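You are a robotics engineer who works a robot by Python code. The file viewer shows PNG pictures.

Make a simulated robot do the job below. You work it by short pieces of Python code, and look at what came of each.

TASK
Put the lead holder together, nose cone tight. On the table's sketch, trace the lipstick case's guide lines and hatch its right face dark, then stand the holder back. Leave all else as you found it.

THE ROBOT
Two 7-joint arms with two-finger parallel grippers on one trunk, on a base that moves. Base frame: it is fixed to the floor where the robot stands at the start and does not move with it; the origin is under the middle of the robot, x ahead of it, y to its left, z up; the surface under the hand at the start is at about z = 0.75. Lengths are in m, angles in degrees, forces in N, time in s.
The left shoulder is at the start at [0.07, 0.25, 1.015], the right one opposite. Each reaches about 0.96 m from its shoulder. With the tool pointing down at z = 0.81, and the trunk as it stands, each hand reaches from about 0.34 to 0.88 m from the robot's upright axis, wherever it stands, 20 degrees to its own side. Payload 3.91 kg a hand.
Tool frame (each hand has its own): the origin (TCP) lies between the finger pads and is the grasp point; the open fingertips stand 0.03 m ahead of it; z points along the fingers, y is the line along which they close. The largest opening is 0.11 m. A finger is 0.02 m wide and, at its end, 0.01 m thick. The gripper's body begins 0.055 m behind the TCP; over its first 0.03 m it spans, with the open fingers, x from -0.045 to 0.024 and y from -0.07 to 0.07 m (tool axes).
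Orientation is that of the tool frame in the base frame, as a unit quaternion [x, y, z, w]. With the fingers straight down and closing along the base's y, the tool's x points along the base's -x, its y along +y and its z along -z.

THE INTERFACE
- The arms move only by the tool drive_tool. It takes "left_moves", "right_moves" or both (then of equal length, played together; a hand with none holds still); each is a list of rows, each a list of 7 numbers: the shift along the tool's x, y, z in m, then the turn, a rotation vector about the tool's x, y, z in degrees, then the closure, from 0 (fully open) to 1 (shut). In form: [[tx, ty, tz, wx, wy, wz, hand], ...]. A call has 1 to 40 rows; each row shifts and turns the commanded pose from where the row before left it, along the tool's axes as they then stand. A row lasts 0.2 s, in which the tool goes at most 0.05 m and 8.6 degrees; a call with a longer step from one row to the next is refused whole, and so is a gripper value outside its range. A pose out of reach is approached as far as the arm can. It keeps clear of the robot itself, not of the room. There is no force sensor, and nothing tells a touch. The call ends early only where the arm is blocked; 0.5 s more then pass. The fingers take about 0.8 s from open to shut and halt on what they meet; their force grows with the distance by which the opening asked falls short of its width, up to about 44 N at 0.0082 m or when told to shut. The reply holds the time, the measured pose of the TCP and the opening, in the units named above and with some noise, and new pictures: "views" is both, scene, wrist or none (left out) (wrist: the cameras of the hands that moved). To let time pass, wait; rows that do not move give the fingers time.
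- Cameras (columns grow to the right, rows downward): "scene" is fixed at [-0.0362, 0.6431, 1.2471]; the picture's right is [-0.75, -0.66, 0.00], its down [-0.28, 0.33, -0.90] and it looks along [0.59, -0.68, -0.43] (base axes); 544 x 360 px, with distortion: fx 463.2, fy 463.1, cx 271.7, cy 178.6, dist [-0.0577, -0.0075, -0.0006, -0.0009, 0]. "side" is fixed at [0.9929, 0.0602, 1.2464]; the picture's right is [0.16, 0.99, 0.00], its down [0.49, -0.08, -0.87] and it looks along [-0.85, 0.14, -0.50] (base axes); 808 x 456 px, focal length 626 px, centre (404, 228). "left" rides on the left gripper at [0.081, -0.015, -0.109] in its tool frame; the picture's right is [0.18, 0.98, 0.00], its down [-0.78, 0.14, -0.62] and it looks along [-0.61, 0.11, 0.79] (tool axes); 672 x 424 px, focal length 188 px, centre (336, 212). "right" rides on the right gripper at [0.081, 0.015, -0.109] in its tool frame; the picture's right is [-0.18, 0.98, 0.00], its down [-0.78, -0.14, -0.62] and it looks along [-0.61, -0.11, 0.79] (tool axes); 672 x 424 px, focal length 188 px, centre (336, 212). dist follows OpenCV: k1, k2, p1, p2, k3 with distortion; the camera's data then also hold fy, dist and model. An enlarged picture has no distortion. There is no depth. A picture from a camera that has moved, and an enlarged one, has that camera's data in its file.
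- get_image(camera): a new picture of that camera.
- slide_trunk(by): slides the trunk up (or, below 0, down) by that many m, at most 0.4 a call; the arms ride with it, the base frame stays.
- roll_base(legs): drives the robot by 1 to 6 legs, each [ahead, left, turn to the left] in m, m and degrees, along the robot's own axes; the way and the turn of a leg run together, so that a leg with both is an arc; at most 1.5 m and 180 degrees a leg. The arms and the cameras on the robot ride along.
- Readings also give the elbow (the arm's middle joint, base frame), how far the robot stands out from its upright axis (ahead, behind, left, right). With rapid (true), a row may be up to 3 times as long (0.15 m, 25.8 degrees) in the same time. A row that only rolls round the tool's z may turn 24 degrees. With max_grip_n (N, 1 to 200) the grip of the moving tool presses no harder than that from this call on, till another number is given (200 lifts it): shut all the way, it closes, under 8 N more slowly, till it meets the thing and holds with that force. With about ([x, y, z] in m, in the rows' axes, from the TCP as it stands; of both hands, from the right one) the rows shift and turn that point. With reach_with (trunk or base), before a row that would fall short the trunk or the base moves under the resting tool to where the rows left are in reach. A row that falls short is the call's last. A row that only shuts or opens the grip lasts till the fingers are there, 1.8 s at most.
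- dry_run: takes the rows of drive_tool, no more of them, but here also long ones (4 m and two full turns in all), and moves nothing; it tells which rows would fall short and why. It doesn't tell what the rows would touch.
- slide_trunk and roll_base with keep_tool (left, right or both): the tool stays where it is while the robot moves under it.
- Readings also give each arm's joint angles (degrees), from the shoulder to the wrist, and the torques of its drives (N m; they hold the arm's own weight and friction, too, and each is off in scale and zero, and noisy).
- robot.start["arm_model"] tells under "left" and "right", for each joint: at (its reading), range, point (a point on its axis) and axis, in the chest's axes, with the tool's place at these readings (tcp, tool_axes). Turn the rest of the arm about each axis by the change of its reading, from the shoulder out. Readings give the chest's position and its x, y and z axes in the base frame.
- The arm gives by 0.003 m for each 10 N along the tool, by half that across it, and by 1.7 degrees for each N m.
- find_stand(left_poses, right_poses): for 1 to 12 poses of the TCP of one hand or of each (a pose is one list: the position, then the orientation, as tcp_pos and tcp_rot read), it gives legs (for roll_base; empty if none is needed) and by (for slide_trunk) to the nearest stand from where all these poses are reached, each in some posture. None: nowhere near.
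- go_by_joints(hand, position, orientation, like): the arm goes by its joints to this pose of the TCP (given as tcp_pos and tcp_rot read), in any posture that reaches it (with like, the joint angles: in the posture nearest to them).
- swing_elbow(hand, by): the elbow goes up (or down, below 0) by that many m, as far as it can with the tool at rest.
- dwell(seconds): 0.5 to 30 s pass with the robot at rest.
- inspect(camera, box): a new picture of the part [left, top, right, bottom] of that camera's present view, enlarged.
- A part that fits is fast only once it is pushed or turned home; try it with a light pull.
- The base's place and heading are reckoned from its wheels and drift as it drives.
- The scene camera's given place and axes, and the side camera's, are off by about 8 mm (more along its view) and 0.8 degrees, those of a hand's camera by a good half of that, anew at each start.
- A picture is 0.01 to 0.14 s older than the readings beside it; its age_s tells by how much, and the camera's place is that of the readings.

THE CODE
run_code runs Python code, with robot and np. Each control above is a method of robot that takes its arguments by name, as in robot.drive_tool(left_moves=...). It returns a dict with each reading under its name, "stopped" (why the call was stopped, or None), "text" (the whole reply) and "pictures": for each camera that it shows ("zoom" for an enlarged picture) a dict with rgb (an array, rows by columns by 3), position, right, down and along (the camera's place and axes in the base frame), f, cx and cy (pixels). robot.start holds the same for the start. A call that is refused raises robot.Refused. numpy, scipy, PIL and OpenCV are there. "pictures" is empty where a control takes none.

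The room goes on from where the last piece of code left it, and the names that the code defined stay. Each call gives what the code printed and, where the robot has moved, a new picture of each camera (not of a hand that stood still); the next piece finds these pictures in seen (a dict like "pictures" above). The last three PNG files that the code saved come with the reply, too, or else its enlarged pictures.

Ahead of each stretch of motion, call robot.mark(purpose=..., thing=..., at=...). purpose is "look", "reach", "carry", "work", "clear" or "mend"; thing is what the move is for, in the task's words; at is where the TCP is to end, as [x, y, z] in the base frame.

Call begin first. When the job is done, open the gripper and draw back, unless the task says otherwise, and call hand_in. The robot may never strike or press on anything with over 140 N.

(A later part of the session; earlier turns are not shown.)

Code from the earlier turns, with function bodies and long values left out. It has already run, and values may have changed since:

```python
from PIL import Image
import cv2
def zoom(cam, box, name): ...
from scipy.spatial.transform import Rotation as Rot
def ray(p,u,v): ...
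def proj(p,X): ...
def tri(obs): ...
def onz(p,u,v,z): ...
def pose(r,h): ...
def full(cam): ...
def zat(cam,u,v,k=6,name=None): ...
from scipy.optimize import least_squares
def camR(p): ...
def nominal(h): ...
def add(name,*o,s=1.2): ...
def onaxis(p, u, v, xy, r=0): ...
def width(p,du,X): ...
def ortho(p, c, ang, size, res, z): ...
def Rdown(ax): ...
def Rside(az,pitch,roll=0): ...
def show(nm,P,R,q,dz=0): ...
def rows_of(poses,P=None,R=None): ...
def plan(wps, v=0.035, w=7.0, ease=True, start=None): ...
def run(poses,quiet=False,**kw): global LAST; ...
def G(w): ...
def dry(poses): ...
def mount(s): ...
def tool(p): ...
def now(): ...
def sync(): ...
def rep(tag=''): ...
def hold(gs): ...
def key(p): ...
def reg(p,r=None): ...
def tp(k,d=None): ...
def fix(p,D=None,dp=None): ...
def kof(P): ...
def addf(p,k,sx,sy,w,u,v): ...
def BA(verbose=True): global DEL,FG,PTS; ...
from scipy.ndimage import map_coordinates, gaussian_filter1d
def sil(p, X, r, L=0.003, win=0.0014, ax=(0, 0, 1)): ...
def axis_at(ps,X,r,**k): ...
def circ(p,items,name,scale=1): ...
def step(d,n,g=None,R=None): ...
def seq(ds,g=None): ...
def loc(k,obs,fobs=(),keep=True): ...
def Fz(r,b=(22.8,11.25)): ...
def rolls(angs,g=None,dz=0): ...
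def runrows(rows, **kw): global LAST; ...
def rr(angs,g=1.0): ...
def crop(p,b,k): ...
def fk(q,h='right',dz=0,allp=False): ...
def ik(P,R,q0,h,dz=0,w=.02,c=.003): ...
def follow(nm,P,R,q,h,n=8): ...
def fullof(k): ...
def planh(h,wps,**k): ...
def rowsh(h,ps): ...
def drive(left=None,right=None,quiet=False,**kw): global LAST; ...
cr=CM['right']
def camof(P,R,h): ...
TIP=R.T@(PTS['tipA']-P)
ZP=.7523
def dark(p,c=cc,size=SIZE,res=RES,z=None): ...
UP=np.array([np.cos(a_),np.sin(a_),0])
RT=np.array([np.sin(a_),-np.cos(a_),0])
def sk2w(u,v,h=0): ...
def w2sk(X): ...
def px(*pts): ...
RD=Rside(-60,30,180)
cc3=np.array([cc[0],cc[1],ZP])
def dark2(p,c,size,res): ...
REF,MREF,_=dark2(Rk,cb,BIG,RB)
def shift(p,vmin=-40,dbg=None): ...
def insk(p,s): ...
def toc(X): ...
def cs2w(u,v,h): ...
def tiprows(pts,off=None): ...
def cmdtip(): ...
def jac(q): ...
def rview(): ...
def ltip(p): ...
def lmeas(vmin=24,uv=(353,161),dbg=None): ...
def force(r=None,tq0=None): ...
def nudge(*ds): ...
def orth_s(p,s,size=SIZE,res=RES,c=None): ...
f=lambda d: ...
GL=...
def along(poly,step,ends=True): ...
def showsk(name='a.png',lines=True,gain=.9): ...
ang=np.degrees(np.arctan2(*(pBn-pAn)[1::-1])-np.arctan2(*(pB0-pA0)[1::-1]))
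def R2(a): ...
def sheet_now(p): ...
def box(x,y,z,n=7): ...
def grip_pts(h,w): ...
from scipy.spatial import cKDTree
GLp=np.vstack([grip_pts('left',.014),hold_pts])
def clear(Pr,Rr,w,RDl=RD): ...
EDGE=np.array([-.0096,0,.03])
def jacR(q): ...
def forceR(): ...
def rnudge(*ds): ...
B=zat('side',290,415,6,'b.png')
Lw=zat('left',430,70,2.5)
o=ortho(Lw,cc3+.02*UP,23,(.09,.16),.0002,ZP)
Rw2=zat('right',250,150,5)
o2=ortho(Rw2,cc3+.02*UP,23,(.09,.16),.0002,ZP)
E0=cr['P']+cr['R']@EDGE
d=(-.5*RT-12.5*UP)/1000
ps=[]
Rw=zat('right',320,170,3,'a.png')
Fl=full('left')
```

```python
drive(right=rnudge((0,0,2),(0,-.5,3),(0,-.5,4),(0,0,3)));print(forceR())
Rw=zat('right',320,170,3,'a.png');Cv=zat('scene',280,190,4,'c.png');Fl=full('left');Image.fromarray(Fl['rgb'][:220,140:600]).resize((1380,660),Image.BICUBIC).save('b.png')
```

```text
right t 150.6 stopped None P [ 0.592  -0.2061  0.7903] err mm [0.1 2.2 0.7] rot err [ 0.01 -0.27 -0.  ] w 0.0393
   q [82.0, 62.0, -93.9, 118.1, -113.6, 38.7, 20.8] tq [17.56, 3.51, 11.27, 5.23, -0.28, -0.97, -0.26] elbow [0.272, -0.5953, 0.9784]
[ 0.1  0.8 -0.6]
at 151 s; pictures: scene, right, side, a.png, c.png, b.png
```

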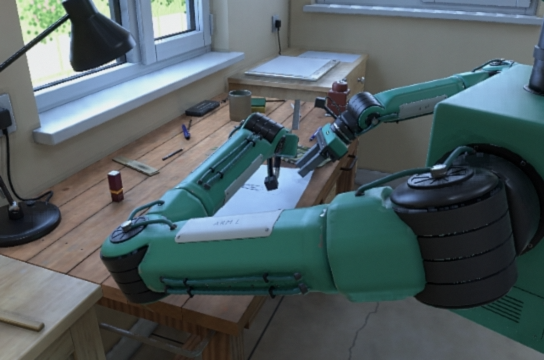

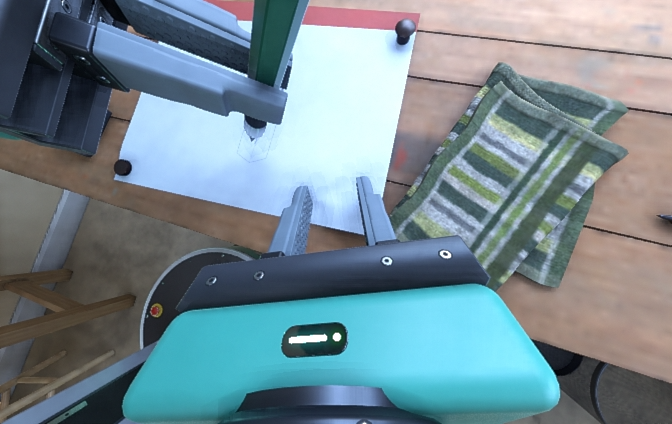

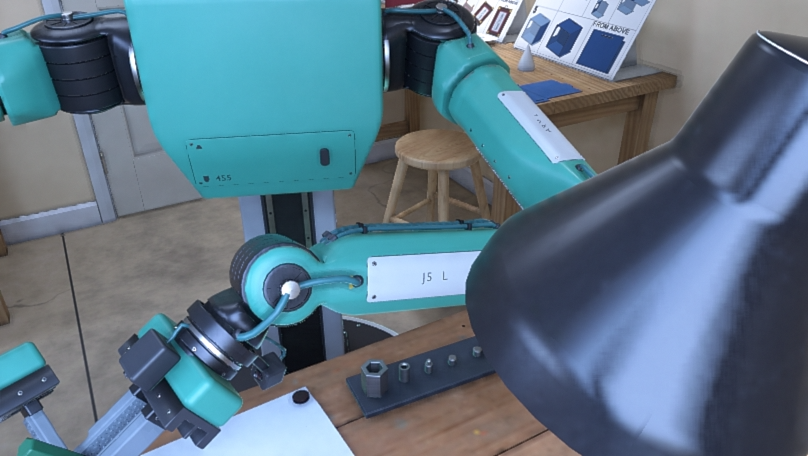

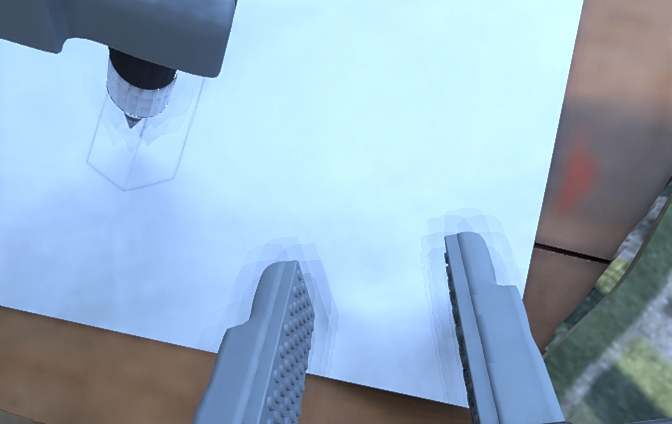

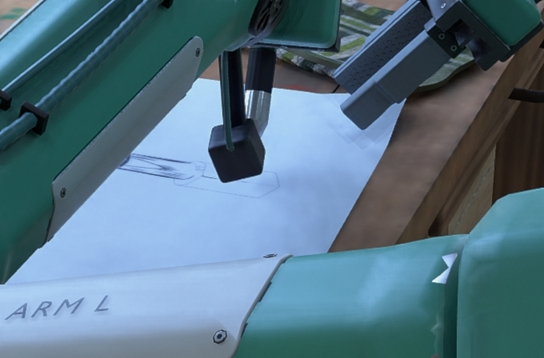

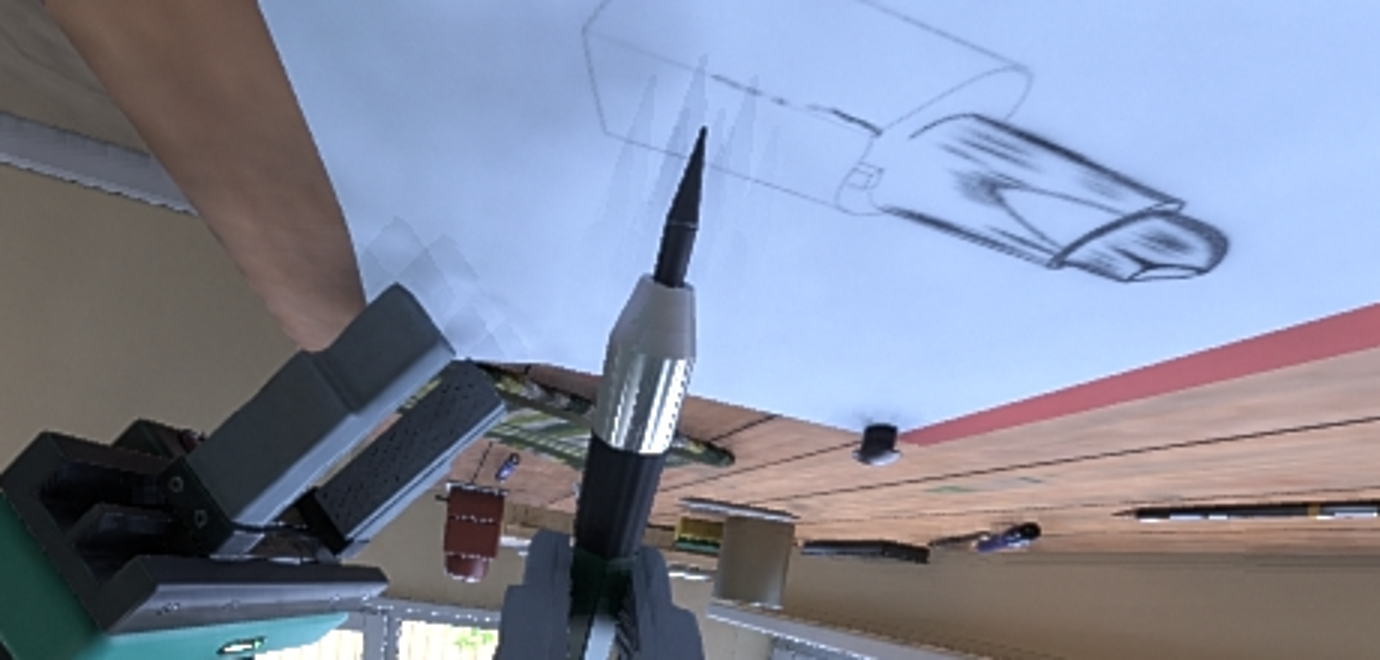

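```python
# template of the sketch in sheet coordinates (mm)
TR_=.2; tu=np.arange(-35,35,TR_); tv=np.arange(125,-45,-TR_); TU,TVv=np.meshgrid(tu,tv)
TEM=map_coordinates(REF,[(REF.shape[0]/2-(TVv-.2-40)/.2),((TU+.67)/.2+REF.shape[1]/2)],order=1).astype(np.float32)
syn=np.zeros(TEM.shape,np.float32)
for k,l in GL.items():
    cv2.polylines(syn,[np.round(np.stack([(l[:,0]+35)/TR_,(125-l[:,1])/TR_],1)*16).astype(np.int32)],False,.14,2,cv2.LINE_8,4)
MLIP=(TVv>33)&(TVv<100)&(np.abs(TU-1.5)<16)
TEM2=np.where(TVv>31,TEM,syn)
def dk(p):
    g=p['rgb'].astype(np.float32)[...,:2].mean(-1);k=cv2.getStructuringElement(cv2.MORPH_ELLIPSE,(41,41))
    bg=cv2.GaussianBlur(cv2.morphologyEx(cv2.GaussianBlur(g,(0,0),1.5),cv2.MORPH_CLOSE,k),(0,0),5);return 1-g/np.maximum(bg,1)
def sheetpts(x,U,V):
    c,s=np.cos(np.radians(x[2])),np.sin(np.radians(x[2]));u=c*U-s*V+x[0];v=s*U+c*V+x[1]
    return cc3+(u[...,None]*RT+v[...,None]*UP)/1000+np.array([0,0,x[3]/1000])
def warp(p,x,img=None,U=TU,V=TVv):
    uv=proj(fix(p),sheetpts(x,U,V)).astype(np.float32);img=dk(p) if img is None else img
    ok=(uv[...,0]>3)&(uv[...,0]<img.shape[1]-3)&(uv[...,1]>3)&(uv[...,1]<img.shape[0]-3)
    return cv2.remap(img,uv[...,0],uv[...,1],cv2.INTER_LINEAR),ok
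def fitsheet(p,x0,mask,tem,fixh=False,sgs=(12,5,2)):
    D=dk(p);x=np.array(x0,float)
    for sg in sgs:
        _,ok=warp(p,x,D);m=mask&(cv2.erode(ok.astype(np.uint8),np.ones((21,21),np.uint8))>0);Tb=cv2.GaussianBlur(tem,(0,0),sg)[m][::3]
        def res(y):
            w=cv2.GaussianBlur(warp(p,np.r_[y,x[3]] if fixh else y,D)[0],(0,0),sg)[m][::3];a=(w@Tb)/(w@w+1e-9);return a*w-Tb
        y0=x[:3] if fixh else x
        def jf(y):
            r0=res(y);return np.stack([(res(y+.03*np.eye(len(y))[i])-r0)/.03 for i in range(len(y))],1)
        s=least_squares(res,y0,jac=jf,max_nfev=15);x=np.r_[s.x,x[3]] if fixh else s.x
    return x,1-2*s.cost/(Tb@Tb)
def tosheet(X,x): t=toc(X);return np.r_[R2(-x[2])@(t[:2]-x[:2]),t[2]-x[3]]
def lview(k=2.5):
    p=zat('left',425,70,k);reg(p,LAST);return p
Lw=lview();xs,c=fitsheet(Lw,[0,-19,0,0],MLIP,TEM);print(xs,c)
P,R=tp(key(Lw));print('tip in sheet',tosheet(P+R@TIP,xs),'cmd',cmdtip(),'pose',toc(P+R@TIP))
w,ok=warp(Lw,xs);Image.fromarray((255*(1-np.clip(np.stack([TEM2,w*ok,w*ok],-1)/.3,0,1))).astype(np.uint8)).save('a.png')
def clear(Pr,Rr,w,RDl=RD,dv=-20):
    g=Pr+grip_pts('right',w)@Rr.T;T=cKDTree(g);out=[]
    for u,v in ((17,-26),(0,-33),(-18,-25),(17,28),(17,0)):
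        Pl=cs2w(u,v+dv,0)-RDl@TIP;out.append(T.query(Pl+GLp@RDl.T)[0].min())
    t=np.array([toc(x) for x in g[1372:]]);on=t[t[:,1]>-135]
    return np.round(np.array(out)*1000),'over table',on[:,2].min().round() if len(on) else None,'lowest',t[:,2].min().round()
qR=np.array(LAST['right_joint angles'])
for (u,v),az,pitch in (((10,-80),23,25),((15,-78),40,25),((20,-76),50,30),((20,-76),45,22),((25,-78),40,30),((25,-78),40,22),((30,-78),45,28)):
    Rr=Rside(az,pitch);Pr=cs2w(u,v,0)-Rr@EDGE
    c=camof(Pr,Rr,'right');print((u,v),az,pitch,clear(Pr,Rr,.04),toc(c['position']).round(0),proj(c,np.array([cs2w(-18,8,0),cs2w(-18,-45,0),cs2w(17,-45,0)])).round(0).tolist())
    follow('   ',Pr,Rr,qR,'right',5)
```

```text
[  0.7353 -19.2665   0.9711   0.3901] 0.97399575
tip in sheet [ -0.7655 -12.7558   6.711 ] cmd [ -1.0667 -31.3333   5.2   ] pose [  0.1861 -32.0335   7.1011]
(10, -80) 23 25 (array([18., 17., 20., 62., 44.]), 'over table', None, 'lowest', np.float64(2.0)) [  25. -168.  140.] [[307.0, 134.0], [307.0, 171.0], [342.0, 165.0]]
    [   3.    3.  -10.  131. -163.   69.   -9.] 7.6 7.6 elbow [ 0.108 -0.268  0.613] wrist [ 0.384 -0.205  0.853]
(15, -78) 40 25 (array([11., 12., 24., 62., 35.]), 'over table', np.float64(37.0), 'lowest', np.float64(2.0)) [  55. -158.  140.] [[326.0, 128.0], [313.0, 165.0], [347.0, 167.0]]
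    [  53.   59.  -76.  127. -162.   34.   54.] 0.0 0.0 elbow [ 0.253 -0.581  0.881] wrist [ 0.414 -0.248  0.854]
(20, -76) 50 30 (array([ 5., 11., 24., 54., 28.]), 'over table', np.float64(30.0), 'lowest', np.float64(10.0)) [  67. -136.  148.] [[334.0, 119.0], [314.0, 159.0], [347.0, 167.0]]
    [  67.   60.  -87.  123. -137.   25.   32.] 0.0 0.0 elbow [ 0.268 -0.587  0.928] wrist [ 0.449 -0.269  0.871]
(20, -76) 45 22 (array([10., 13., 25., 59., 33.]), 'over table', np.float64(18.0), 'lowest', np.float64(-3.0)) [  69. -158.  136.] [[329.0, 131.0], [312.0, 166.0], [345.0, 170.0]]
    [  51.   60.  -74.  124. -158.   25.   46.] 0.0 0.0 elbow [ 0.24  -0.587  0.88 ] wrist [ 0.426 -0.268  0.844]
(25, -78) 40 30 (array([13., 18., 23., 64., 37.]), 'over table', np.float64(37.0), 'lowest', np.float64(10.0)) [  61. -146.  148.] [[315.0, 121.0], [303.0, 162.0], [337.0, 165.0]]
    [  61.   59.  -81.  126. -153.   36.   50.] 0.0 0.0 elbow [ 0.264 -0.583  0.907] wrist [ 0.426 -0.251  0.871]
(25, -78) 40 22 (array([15., 19., 26., 66., 39.]), 'over table', np.float64(33.0), 'lowest', np.float64(-3.0)) [  67. -164.  136.] [[318.0, 131.0], [304.0, 166.0], [337.0, 168.0]]
    [  45.   59.  -68.  126. -163.   31.   50.] 0.0 0.0 elbow [ 0.231 -0.583  0.859] wrist [ 0.415 -0.261  0.844]
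(30, -78) 45 28 (array([14., 18., 27., 63., 37.]), 'over table', np.float64(27.0), 'lowest', np.float64(7.0)) [  74. -147.  145.] [[319.0, 121.0], [302.0, 159.0], [335.0, 165.0]]
    [  61.   61.  -82.  124. -148.   28.   42.] 0.0 0.0 elbow [ 0.254 -0.59   0.912] wrist [ 0.436 -0.271  0.864]
at 151 s; pictures: a.png
```

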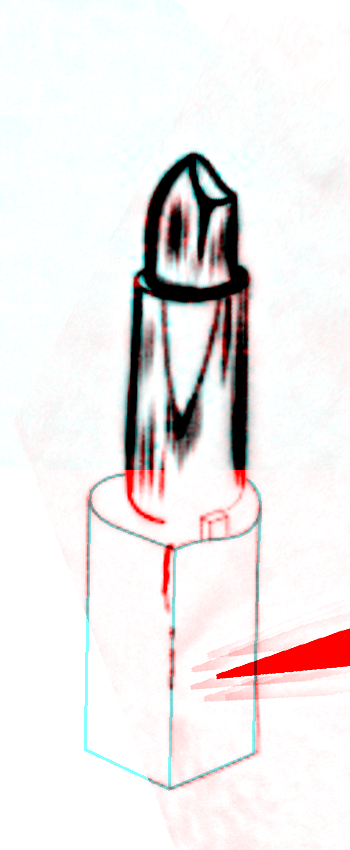

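```python
Rr=Rside(38,32);Pr=cs2w(22,-83,7)-Rr@EDGE-np.array([0,.0015,0])
print(clear(cs2w(22,-83,0)-Rr@EDGE,Rr,.04));follow('',Pr,Rr,qR,'right',5)
psR=planh('right',[((cr['P']+Pr)/2+[0,0,.004]-.003*UP,Rside(41,38),None),(Pr,Rr,None)],v=.015,w=4)
print(len(psR),robot.dry_run(right_moves=rowsh('right',psR))['text'])
robot.mark(purpose='reach',thing='sketch',at=list(cs2w(22,-83,0)-Rr@EDGE))
drive(right=rowsh('right',psR))
def s2c(p,x=None):
    x=xs if x is None else x; return R2(x[2])@np.array(p[:2],float)+x[:2]
test=[(*s2c(p),-1) for p in (GL['centre'][1],GL['botL'][1],GL['centre'][1],GL['botR'][0],GL['right'][0],GL['tailL'][-1])]
print(robot.dry_run(left_moves=tiprows(test))['text'])
Rw=zat('right',325,160,4,'a.png');Cv=zat('scene',280,190,4,'c.png')
```

```text
(array([17., 19., 26., 68., 41.]), 'over table', np.float64(53.0), 'lowest', np.float64(13.0))
 [  64.   59.  -83.  128. -152.   41.   52.] 0.0 0.0 elbow [ 0.27  -0.582  0.915] wrist [ 0.419 -0.244  0.884]
8 every row is in reach
right t 152.6 stopped None P [ 0.545  -0.1434  0.7822] err mm [-1.2  1.8 -1.1] rot err [0.14 0.03 0.27] w 0.0393
   q [66.8, 59.3, -86.0, 129.4, -153.6, 40.6, 55.0] tq [15.61, 6.78, 10.55, 6.84, -0.67, -0.95, -0.27] elbow [0.2728, -0.5836, 0.9232]
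every row is in reach
at 153 s; pictures: scene, right, side, a.png, c.png
```

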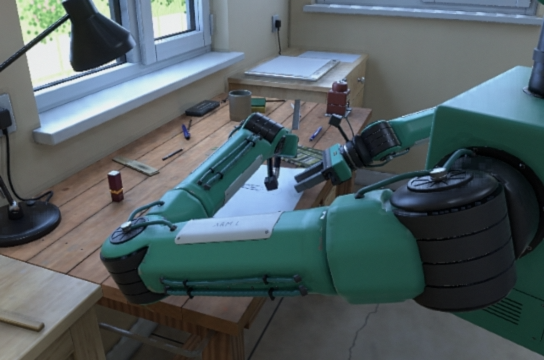

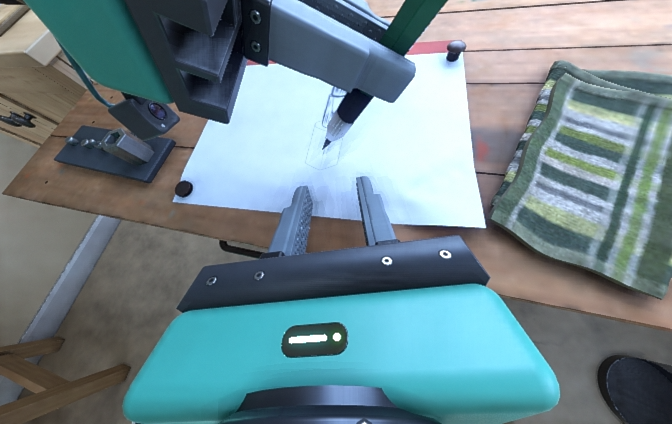

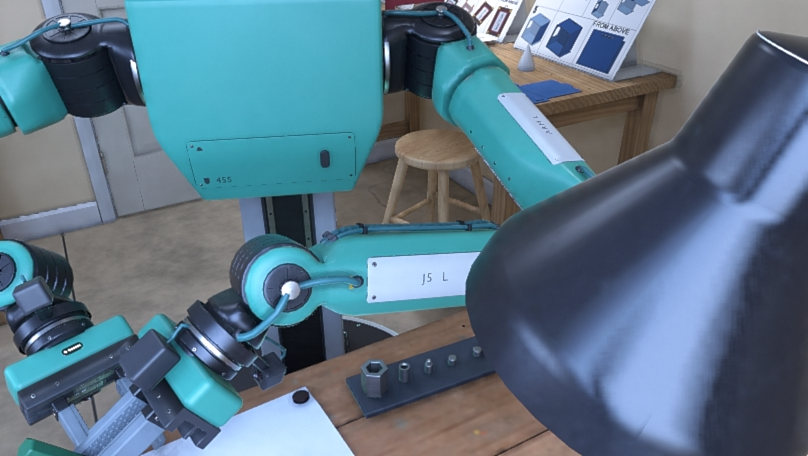

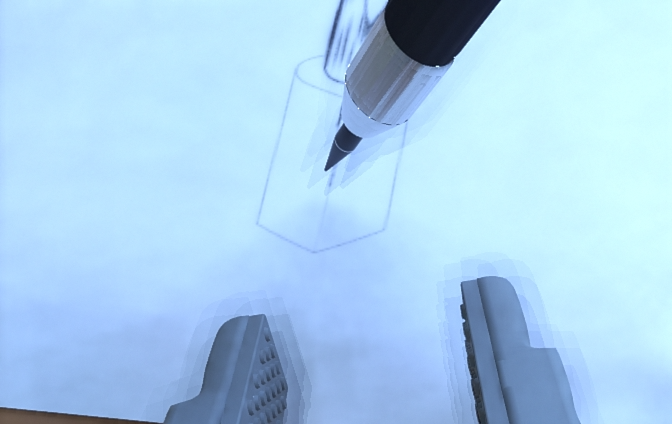

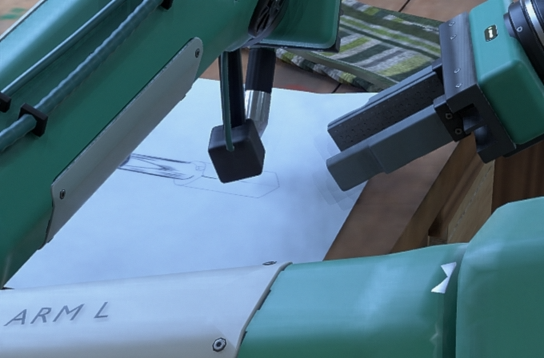

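```python
TQR=np.array(LAST['right_joint torques'])
BV=GL['centre'][1]; OFF=np.array([.8,-.9,1.0])
robot.mark(purpose='work',thing="lipstick case's guide lines",at=list(cs2w(*s2c(BV),0)-RD@TIP))
p0=cmdtip()+OFF;p1=np.r_[s2c(BV),4.0]
drive(right=rnudge((0,0,-2),(0,0,-2.2),(0,0,-1.4),(0,0,-.9)),left=tiprows([p0+(p1-p0)*t for t in (.2,.55,.85,1)]));print(forceR())
for i in range(3):
    if forceR()[2]>4: break
    drive(right=rnudge((0,0,-1.0)));print(forceR())
Rw=zat('right',325,160,6,'a.png');Cv=zat('scene',280,190,4,'c.png');Lw=lview();Image.fromarray(Lw['rgb']).save('b.png')
xs,c=fitsheet(Lw,xs,MLIP,TEM);print(xs,c)
P,R=tp(key(Lw));print('tip in sheet',tosheet(P+R@TIP,xs),'cmd',cmdtip(),'pose',toc(P+R@TIP),BV)
```

```text
left t 153.9 stopped None P [ 0.6004 -0.133   0.839 ] err mm [-1.8 -1.6  0.5] rot err [ 0.17 -0.21  0.04] w 0.0137
   q [68.0, 19.3, -74.9, 103.2, 47.1, -45.5, 26.9] tq [24.59, -0.33, 10.03, 4.35, -0.43, 0.95, 0.05] elbow [0.4274, 0.3628, 0.8713]
right t 153.9 stopped None P [ 0.5456 -0.1447  0.7765] err mm [-0.6  0.5 -0.3] rot err [0.14 0.03 0.27] w 0.0393
   q [66.0, 59.1, -85.9, 128.9, -154.5, 40.2, 55.1] tq [15.86, 6.61, 10.29, 6.74, -0.55, -0.87, -0.3] elbow [0.2739, -0.5822, 0.9174]
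[-0.1  0.4  0.3]
right t 154.1 stopped None P [ 0.5457 -0.1447  0.7765] err mm [-0.5  0.5  0.7] rot err [0.14 0.03 0.27] w 0.0393
   q [66.0, 59.1, -85.9, 128.9, -154.4, 40.2, 55.1] tq [16.06, 6.61, 10.25, 6.72, -0.59, -0.87, -0.29] elbow [0.2739, -0.5822, 0.9174]
[-0.2  0.2  0.3]
right t 154.8 stopped None P [ 0.5456 -0.1439  0.775 ] err mm [-0.6  1.3  0.2] rot err [ 0.18 -0.06  0.25] w 0.0393
   q [65.8, 59.1, -85.9, 128.8, -154.7, 40.1, 55.1] tq [14.85, 6.82, 9.85, 6.57, -0.54, -0.73, -0.27] elbow [0.2767, -0.5795, 0.9192]
[-0.3  0.2  1.4]
right t 155.4 stopped None P [ 0.5457 -0.1437  0.775 ] err mm [-0.5  1.5  1.2] rot err [ 0.18 -0.06  0.25] w 0.0393
   q [65.7, 59.1, -85.9, 128.8, -154.8, 40.0, 55.2] tq [14.6, 6.38, 9.76, 6.32, -0.54, -0.75, -0.24] elbow [0.2713, -0.5834, 0.9172]
[ 0.1 -1.   2.2]
[  0.6482 -20.7495   0.6237  -0.1289] 0.97519124
tip in sheet [ -1.5079 -32.2145   3.1666] cmd [ -0.7765 -51.1166   3.    ] pose [ -0.5089 -52.9785   3.0377] [ -1.2667 -32.7333]
at 156 s; pictures: scene, right, left, side, a.png, c.png, b.png
```

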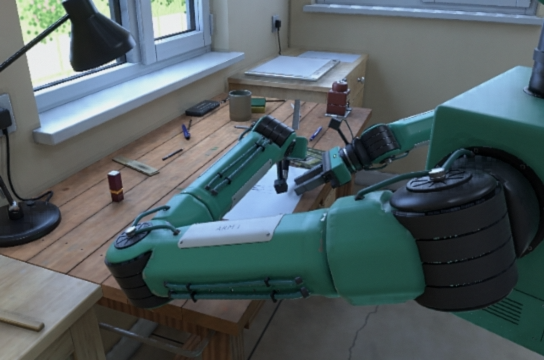

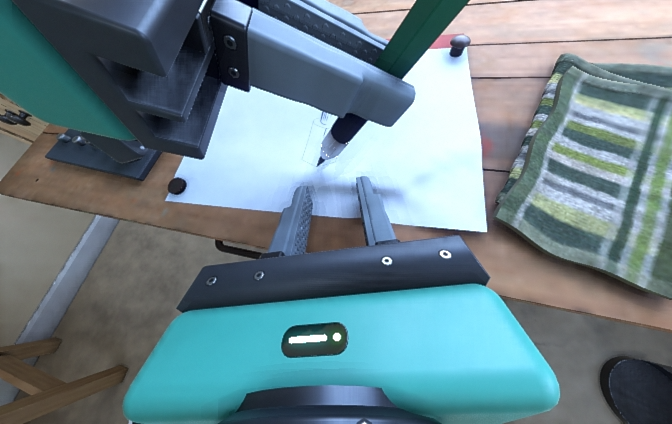

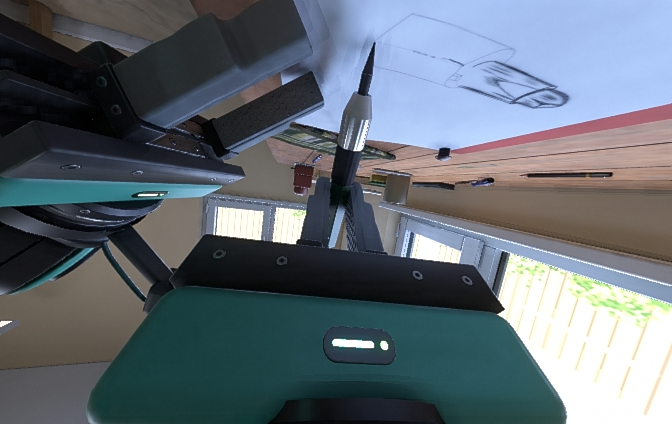

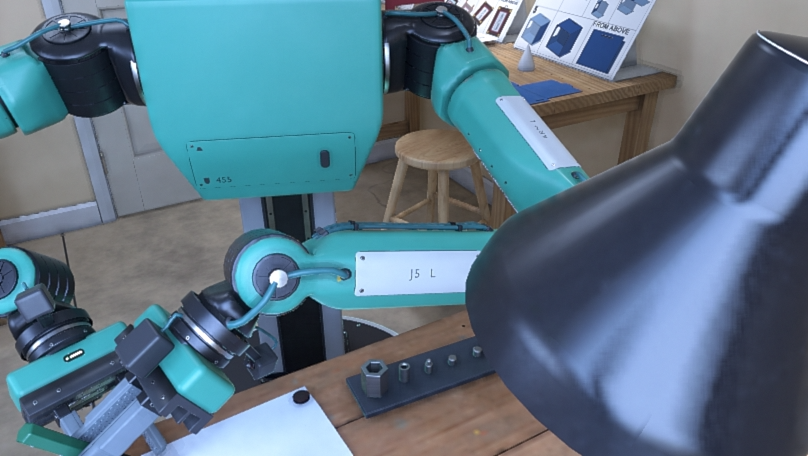

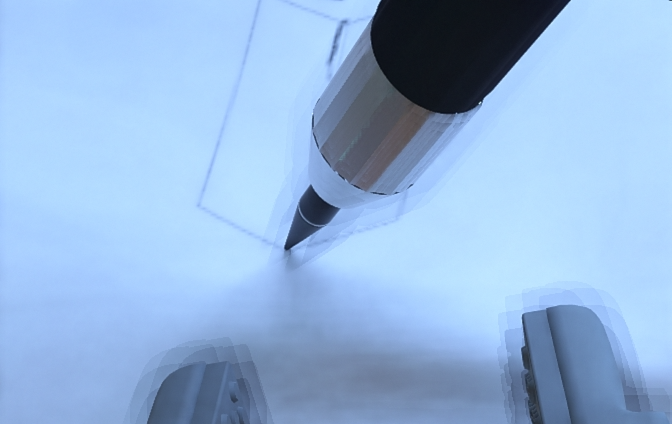

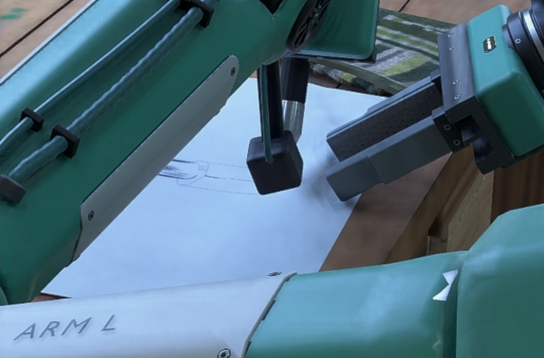

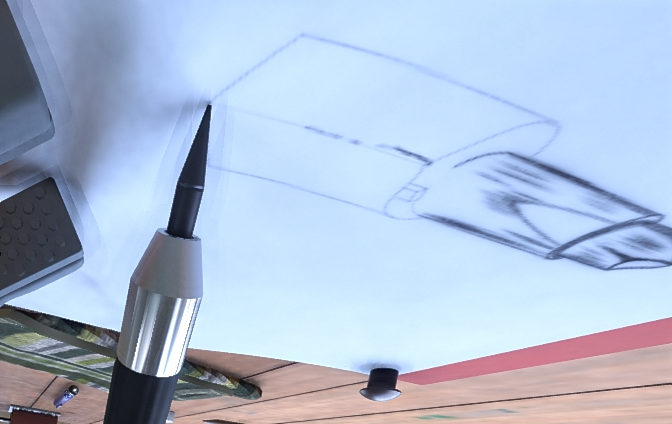

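```python
MAP=np.array([.6,-18.9,.7])
def srows(pts): return tiprows([(*(R2(MAP[2])@np.array(p[:2],float)+MAP[:2]),p[2]) for p in pts],np.zeros(3))
TQ0=np.array(LAST['left_joint torques'])
drive(left=srows([(*BV,1.2),(*BV,-.4),(*BV,-1.3)]));print(force(),forceR())
Rw=zat('right',325,155,6,'a.png');Lv=zat('left',400,50,5,'b.png');print(ltip(zat('left',372,50,6)))
```

```text
left t 156.7 stopped None P [ 0.6005 -0.1336  0.8352] err mm [-1.4 -1.5  1. ] rot err [ 0.17 -0.21  0.04] w 0.0137
   q [67.7, 19.1, -75.1, 102.9, 46.8, -45.2, 26.8] tq [24.32, -0.86, 9.57, 3.91, -0.28, 0.73, 0.15] elbow [0.4291, 0.3646, 0.8698]
[0.5 0.4 0.3] [-0.2  0.6  1.7]
[316.4 353.3 265.9 332.5]
at 157 s; pictures: scene, left, side, a.png, b.png
```

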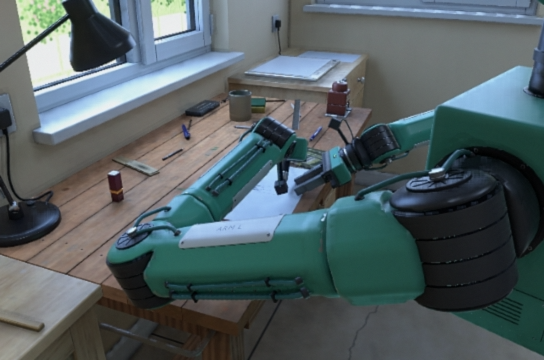

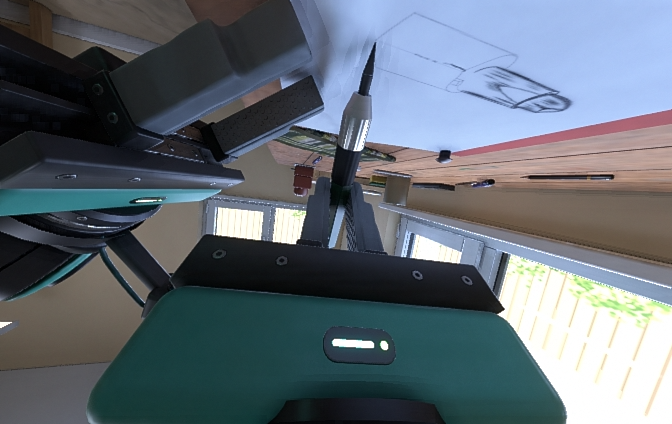

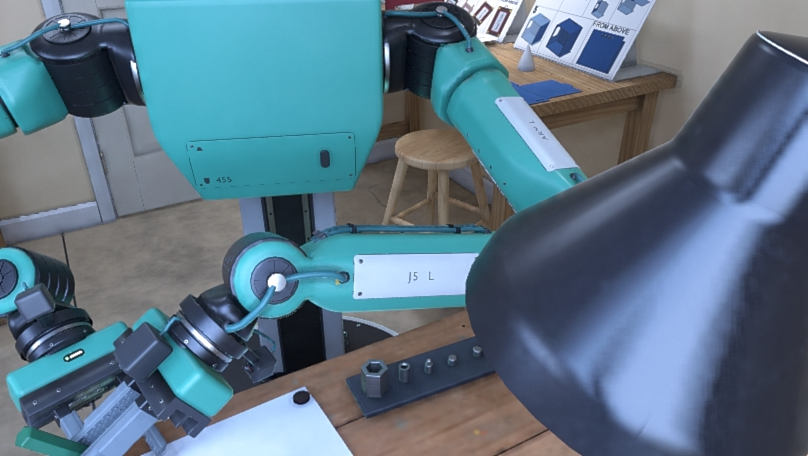

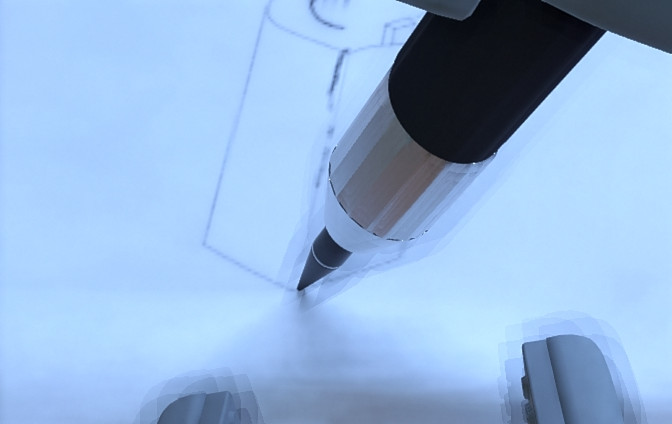

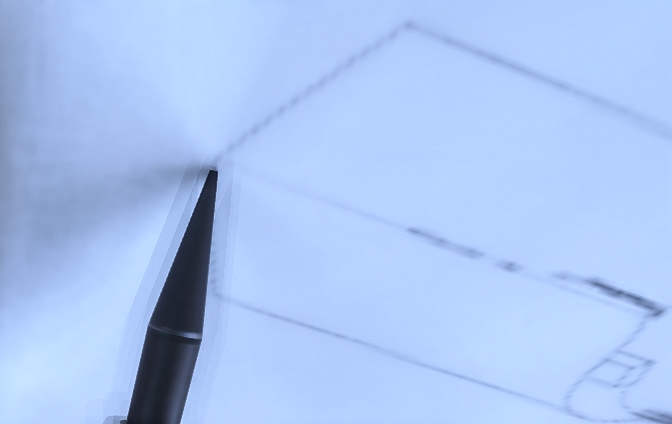

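```python
HD=-2.0
RS0=zat('right',325,150,6)
pts=[(*BV,HD)]+[(*p,HD) for p in along(GL['centre'][::-1],4.5)]
drive(left=srows(pts));print(force(),forceR())
Rw=zat('right',325,150,6,'a.png');Lv=zat('left',340,50,4,'b.png');print(ltip(zat('left',372,50,6)))
Lw=lview();xs,c=fitsheet(Lw,xs,MLIP,TEM);print(xs,c)
P,R=tp(key(Lw));print('tip in sheet',tosheet(P+R@TIP,xs),'cmd',cmdtip(),'pose',toc(P+R@TIP),GL['centre'][0])
```

```text
left t 160.5 stopped None P [ 0.6453 -0.1135  0.8353] err mm [-0.9  0.4  1.8] rot err [ 0.34 -0.01  0.17] w 0.0137
   q [69.7, 20.5, -75.9, 96.5, 54.9, -40.2, 19.0] tq [25.07, 1.11, 9.37, 2.59, -0.23, 0.73, -0.03] elbow [0.4284, 0.3739, 0.883]
[ 0.4 -0.3  0.7] [-0.2  1.3  1.9]
[306.8 344.2 258.7 325.2]
[  1.5555 -19.3372  -0.5524   0.6884] 0.973557
tip in sheet [-2.1559 14.4374 -0.4303] cmd [ 0.3476 -3.7019 -2.    ] pose [-0.4611 -4.8797  0.258 ] [-0.0667 15.2   ]
at 163 s; pictures: scene, left, side, a.png, b.png
```

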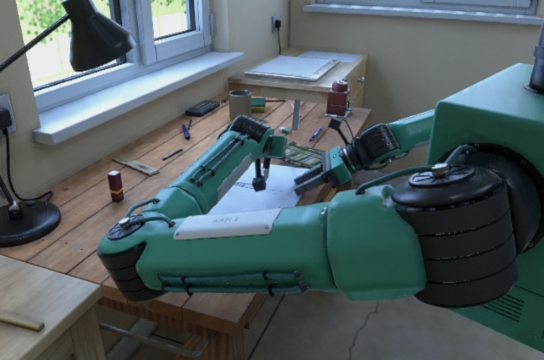

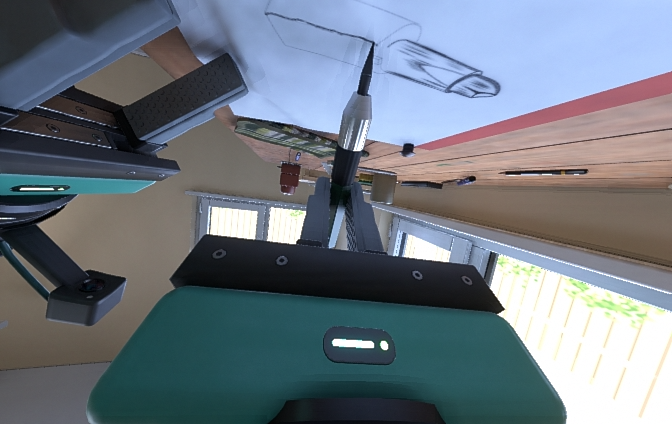

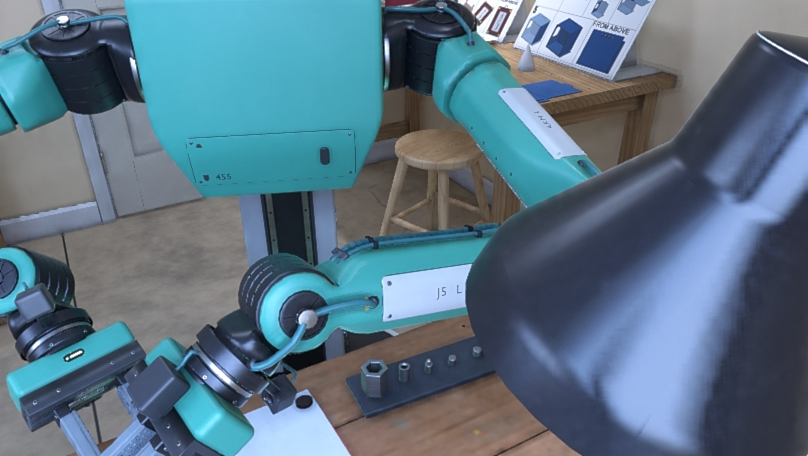

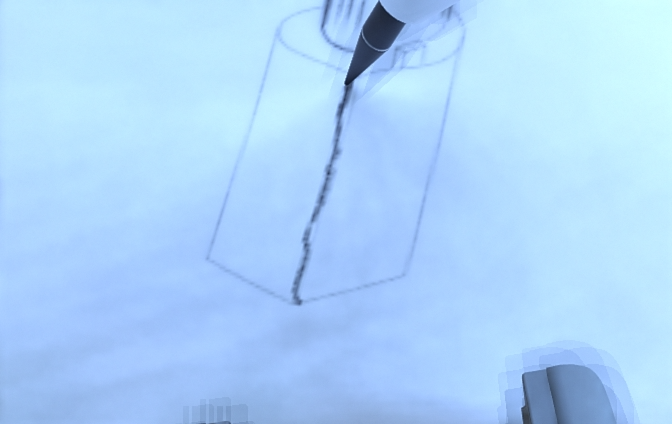

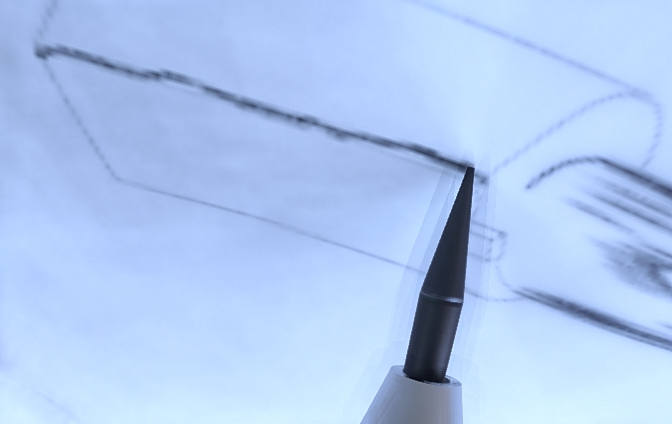

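```python
B=zat('side',290,415,6);Bm0=B
drive(left=nudge((.6,.3,1.5),(.6,.3,1.5)),right=rnudge((0,0,-1.1),(0,0,-1.1)));print(force(),forceR())
Rw=zat('right',325,160,4,'a.png');Cv=zat('scene',280,190,4,'c.png');Lv=zat('left',320,60,2.5,'b.png');print(ltip(zat('left',372,50,6)))
Lw=lview();xs,c=fitsheet(Lw,xs,MLIP,TEM);print(xs,c)
P,R=tp(key(Lw));print('tip in sheet',tosheet(P+R@TIP,xs),'cmd',cmdtip(),'pose',toc(P+R@TIP),GL['centre'][0])
```

```text
left t 168.6 stopped None P [ 0.6456 -0.1145  0.8372] err mm [-1.7  0.3  0.7] rot err [ 0.21 -0.23  0.18] w 0.0137
   q [69.9, 20.4, -75.9, 96.2, 55.0, -40.2, 18.8] tq [25.67, -0.14, 10.49, 4.1, -0.31, 0.99, 0.08] elbow [0.4294, 0.3732, 0.8875]
right t 168.6 stopped None P [ 0.5444 -0.1445  0.7749] err mm [-1.8  0.7  3.3] rot err [ 0.31 -0.45  0.26] w 0.0393
   q [64.6, 59.1, -85.7, 128.6, -156.3, 39.6, 55.6] tq [12.2, 6.25, 7.89, 5.79, -0.01, -0.38, -0.23] elbow [0.2709, -0.5839, 0.9195]
[ 0.4  0.2 -1.7] [ 0.5 -0.5  6.4]
[312.2 349.  262.7 329.1]
[  1.7925 -19.8558  -0.8149   0.1061] 0.9738782
tip in sheet [-0.6885 16.0602  1.242 ] cmd [ 1.5476 -3.1019  1.    ] pose [ 1.3324 -3.7874  1.3481] [-0.0667 15.2   ]
at 169 s; pictures: scene, side, a.png, c.png, b.png
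```

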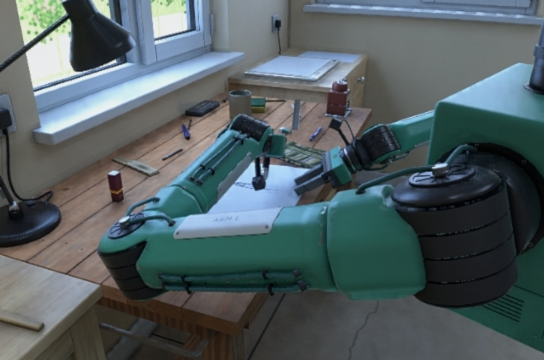

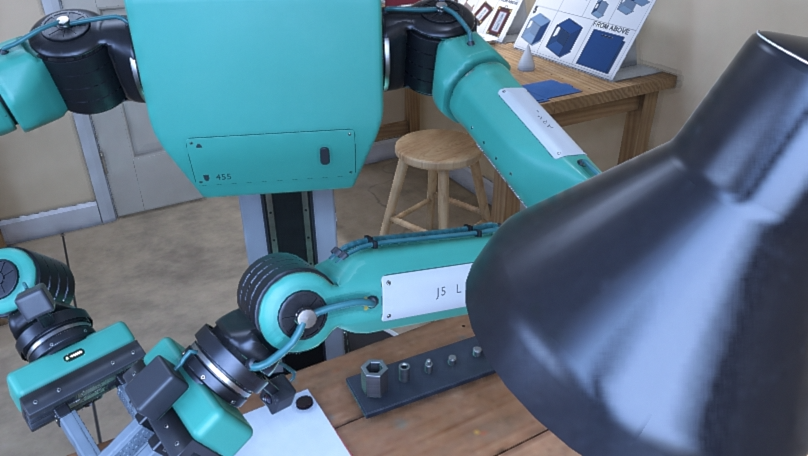

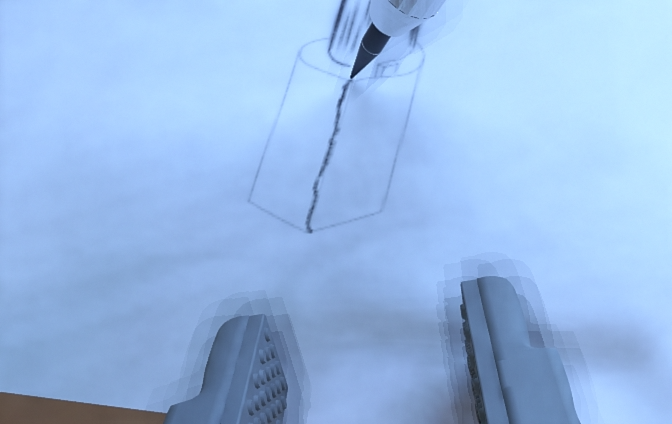

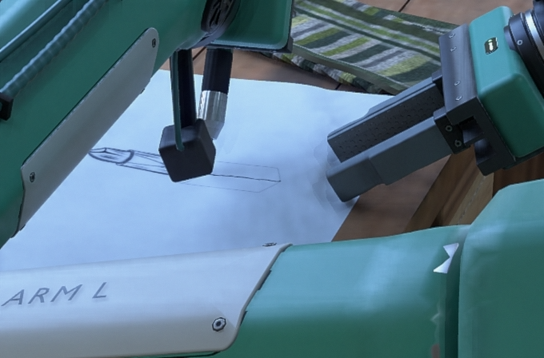

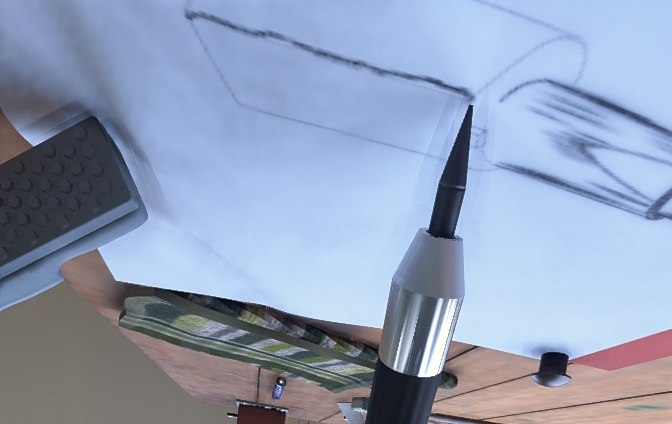

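```python
def stroke(poly,step=3.5,hd=-1.9,lead=.7,up=3.5,down=True):
    poly=np.array(poly,float);p=along(poly,step);prev=np.vstack([poly[:1],p[:-1]]);d=p-prev;d/=np.linalg.norm(d,axis=1,keepdims=True)+1e-9
    out=([(*poly[0],0.2),(*poly[0],hd)] if down else [])+[(*(a+lead*b),hd) for a,b in zip(p,d)]
    if up is not None: out+=[(*poly[-1],.8),(*poly[-1],up)]
    return out
def hop(a,b,h=3.5,end=2.0,step=16):
    a=np.array(a[:2],float);b=np.array(b[:2],float);n=max(2,int(np.ceil(np.linalg.norm(b-a)/step))+1);t=(1-np.cos(np.linspace(0,np.pi,n+1)[1:]))/2
    return [(*(a+(b-a)*x),h if i<n-1 else end) for i,x in enumerate(t)]
def remap(target,load=(.5,0),fit=True):
    global xs,MAP
    Lw=lview();xs,c=fitsheet(Lw,xs,MLIP,TEM,sgs=(6,2));P,R=tp(key(Lw));t=tosheet(P+R@TIP,xs);ct=cmdtip()
    new=ct[:2]-R2(xs[2])@t[:2]+load
    print('sheet',xs.round(2),round(float(c),3),'tip in sheet',t.round(2),'target',np.round(target,2),'cmd h',ct[2].round(2),'pose h',toc(P+R@TIP)[2].round(2),'map',new.round(2),'old',MAP.round(2))
    return np.r_[new,xs[2]],Lw
MAP=np.array([2.5,-19.3,-.8]);TVp=GL['centre'][0]
path=np.vstack([GL['topL'][::-1],GL['tailL'][1:]])
pts=stroke(path,3.0);pts+=hop(pts[-1],TVp)
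print(len(pts));drive(left=srows(pts));print(forceR())
Rw=zat('right',325,150,6,'a.png');Lv=zat('left',380,50,4,'b.png')
M,Lw=remap(TVp)
```

```text
20
left t 172.9 stopped None P [ 0.6447 -0.1149  0.8375] err mm [-2.1  1.3  0. ] rot err [ 0.22 -0.13  0.01] w 0.0137
   q [69.7, 20.3, -75.5, 96.4, 55.0, -40.6, 18.7] tq [25.11, -0.45, 10.08, 4.11, -0.29, 0.85, 0.08] elbow [0.4294, 0.3662, 0.8875]
[0.2 1.  5.7]
sheet [  2.03 -19.88  -0.69  -0.85] 0.974 tip in sheet [-1.13 14.92  3.24] target [-0.07 15.2 ] cmd h 2.0 pose h 2.39 map [  4.1  -19.03] old [  2.5 -19.3  -0.8]
at 175 s; pictures: scene, side, a.png, b.png
```

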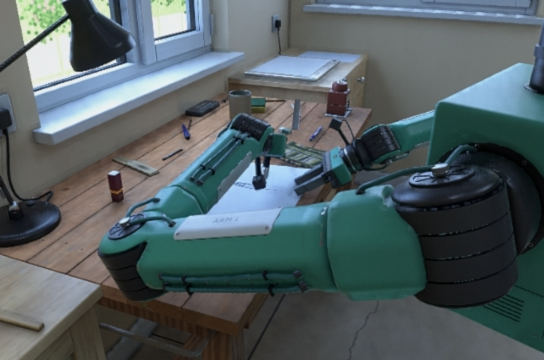

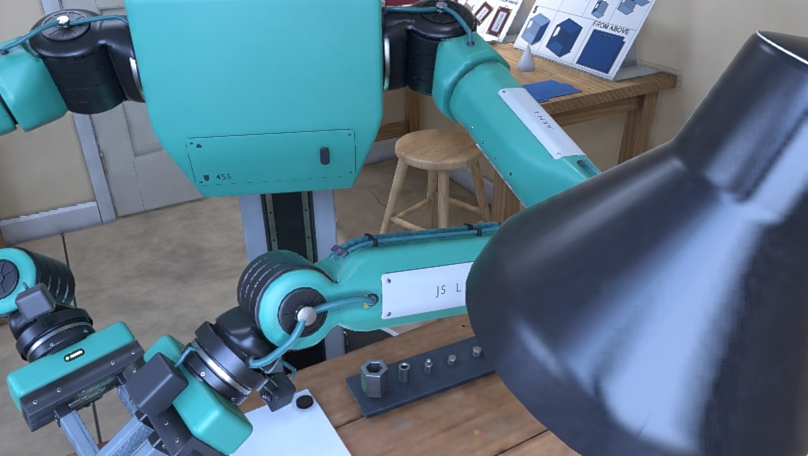

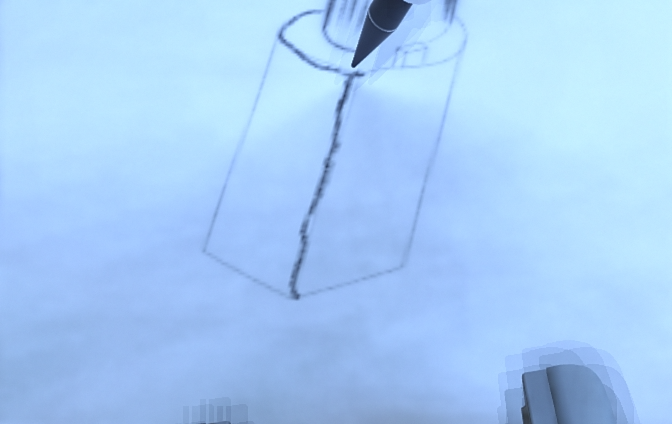

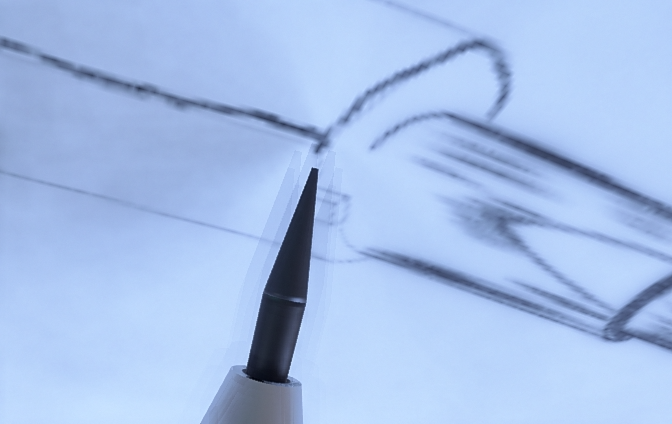

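```python
MAP=np.array([2.8,-19.2,-.75])
def multi(polys,step=3.0,hd=-1.9,lead=.7,up=3.5):
    out=[]
    for i,p in enumerate(polys): out+=stroke(p,step,hd,lead,up if i==len(polys)-1 else None,i==0)
    return out
GL['notch']=np.array([(5.8,16.9),(5.8,21.5),(10.4,22.4),(10.4,17.6)]);GL['arc']=np.array([(10.4,22.8),(12.2,24.2),(13.5,26.4)])
path=np.vstack([GL['topR'],GL['tailR'][1:]])
pts=stroke(path,3.0,up=2.5);pts+=hop(pts[-1],GL['notch'][0],h=3)
print(len(pts));drive(left=srows(pts));print(forceR())
Rw=zat('right',325,145,6,'a.png');Lv=zat('left',380,50,4,'b.png')
M,Lw=remap(GL['notch'][0])
```

```text
18
left t 183.5 stopped None P [ 0.6513 -0.1229  0.838 ] err mm [ 0.5 -1.7  0.5] rot err [ 0.26 -0.26  0.09] w 0.0137
   q [70.6, 19.3, -76.1, 94.8, 55.6, -40.1, 18.6] tq [25.99, -0.3, 9.97, 3.7, -0.11, 1.0, 0.07] elbow [0.4327, 0.362, 0.8884]
[0.1 0.7 5.9]
sheet [  2.1  -19.51  -0.71   0.36] 0.974 tip in sheet [ 7.7  17.35  2.66] target [ 5.8 16.9] cmd h 2.0 pose h 3.02 map [  1.41 -19.63] old [  2.8  -19.2   -0.75]
at 186 s; pictures: scene, left, side, a.png, b.png
```

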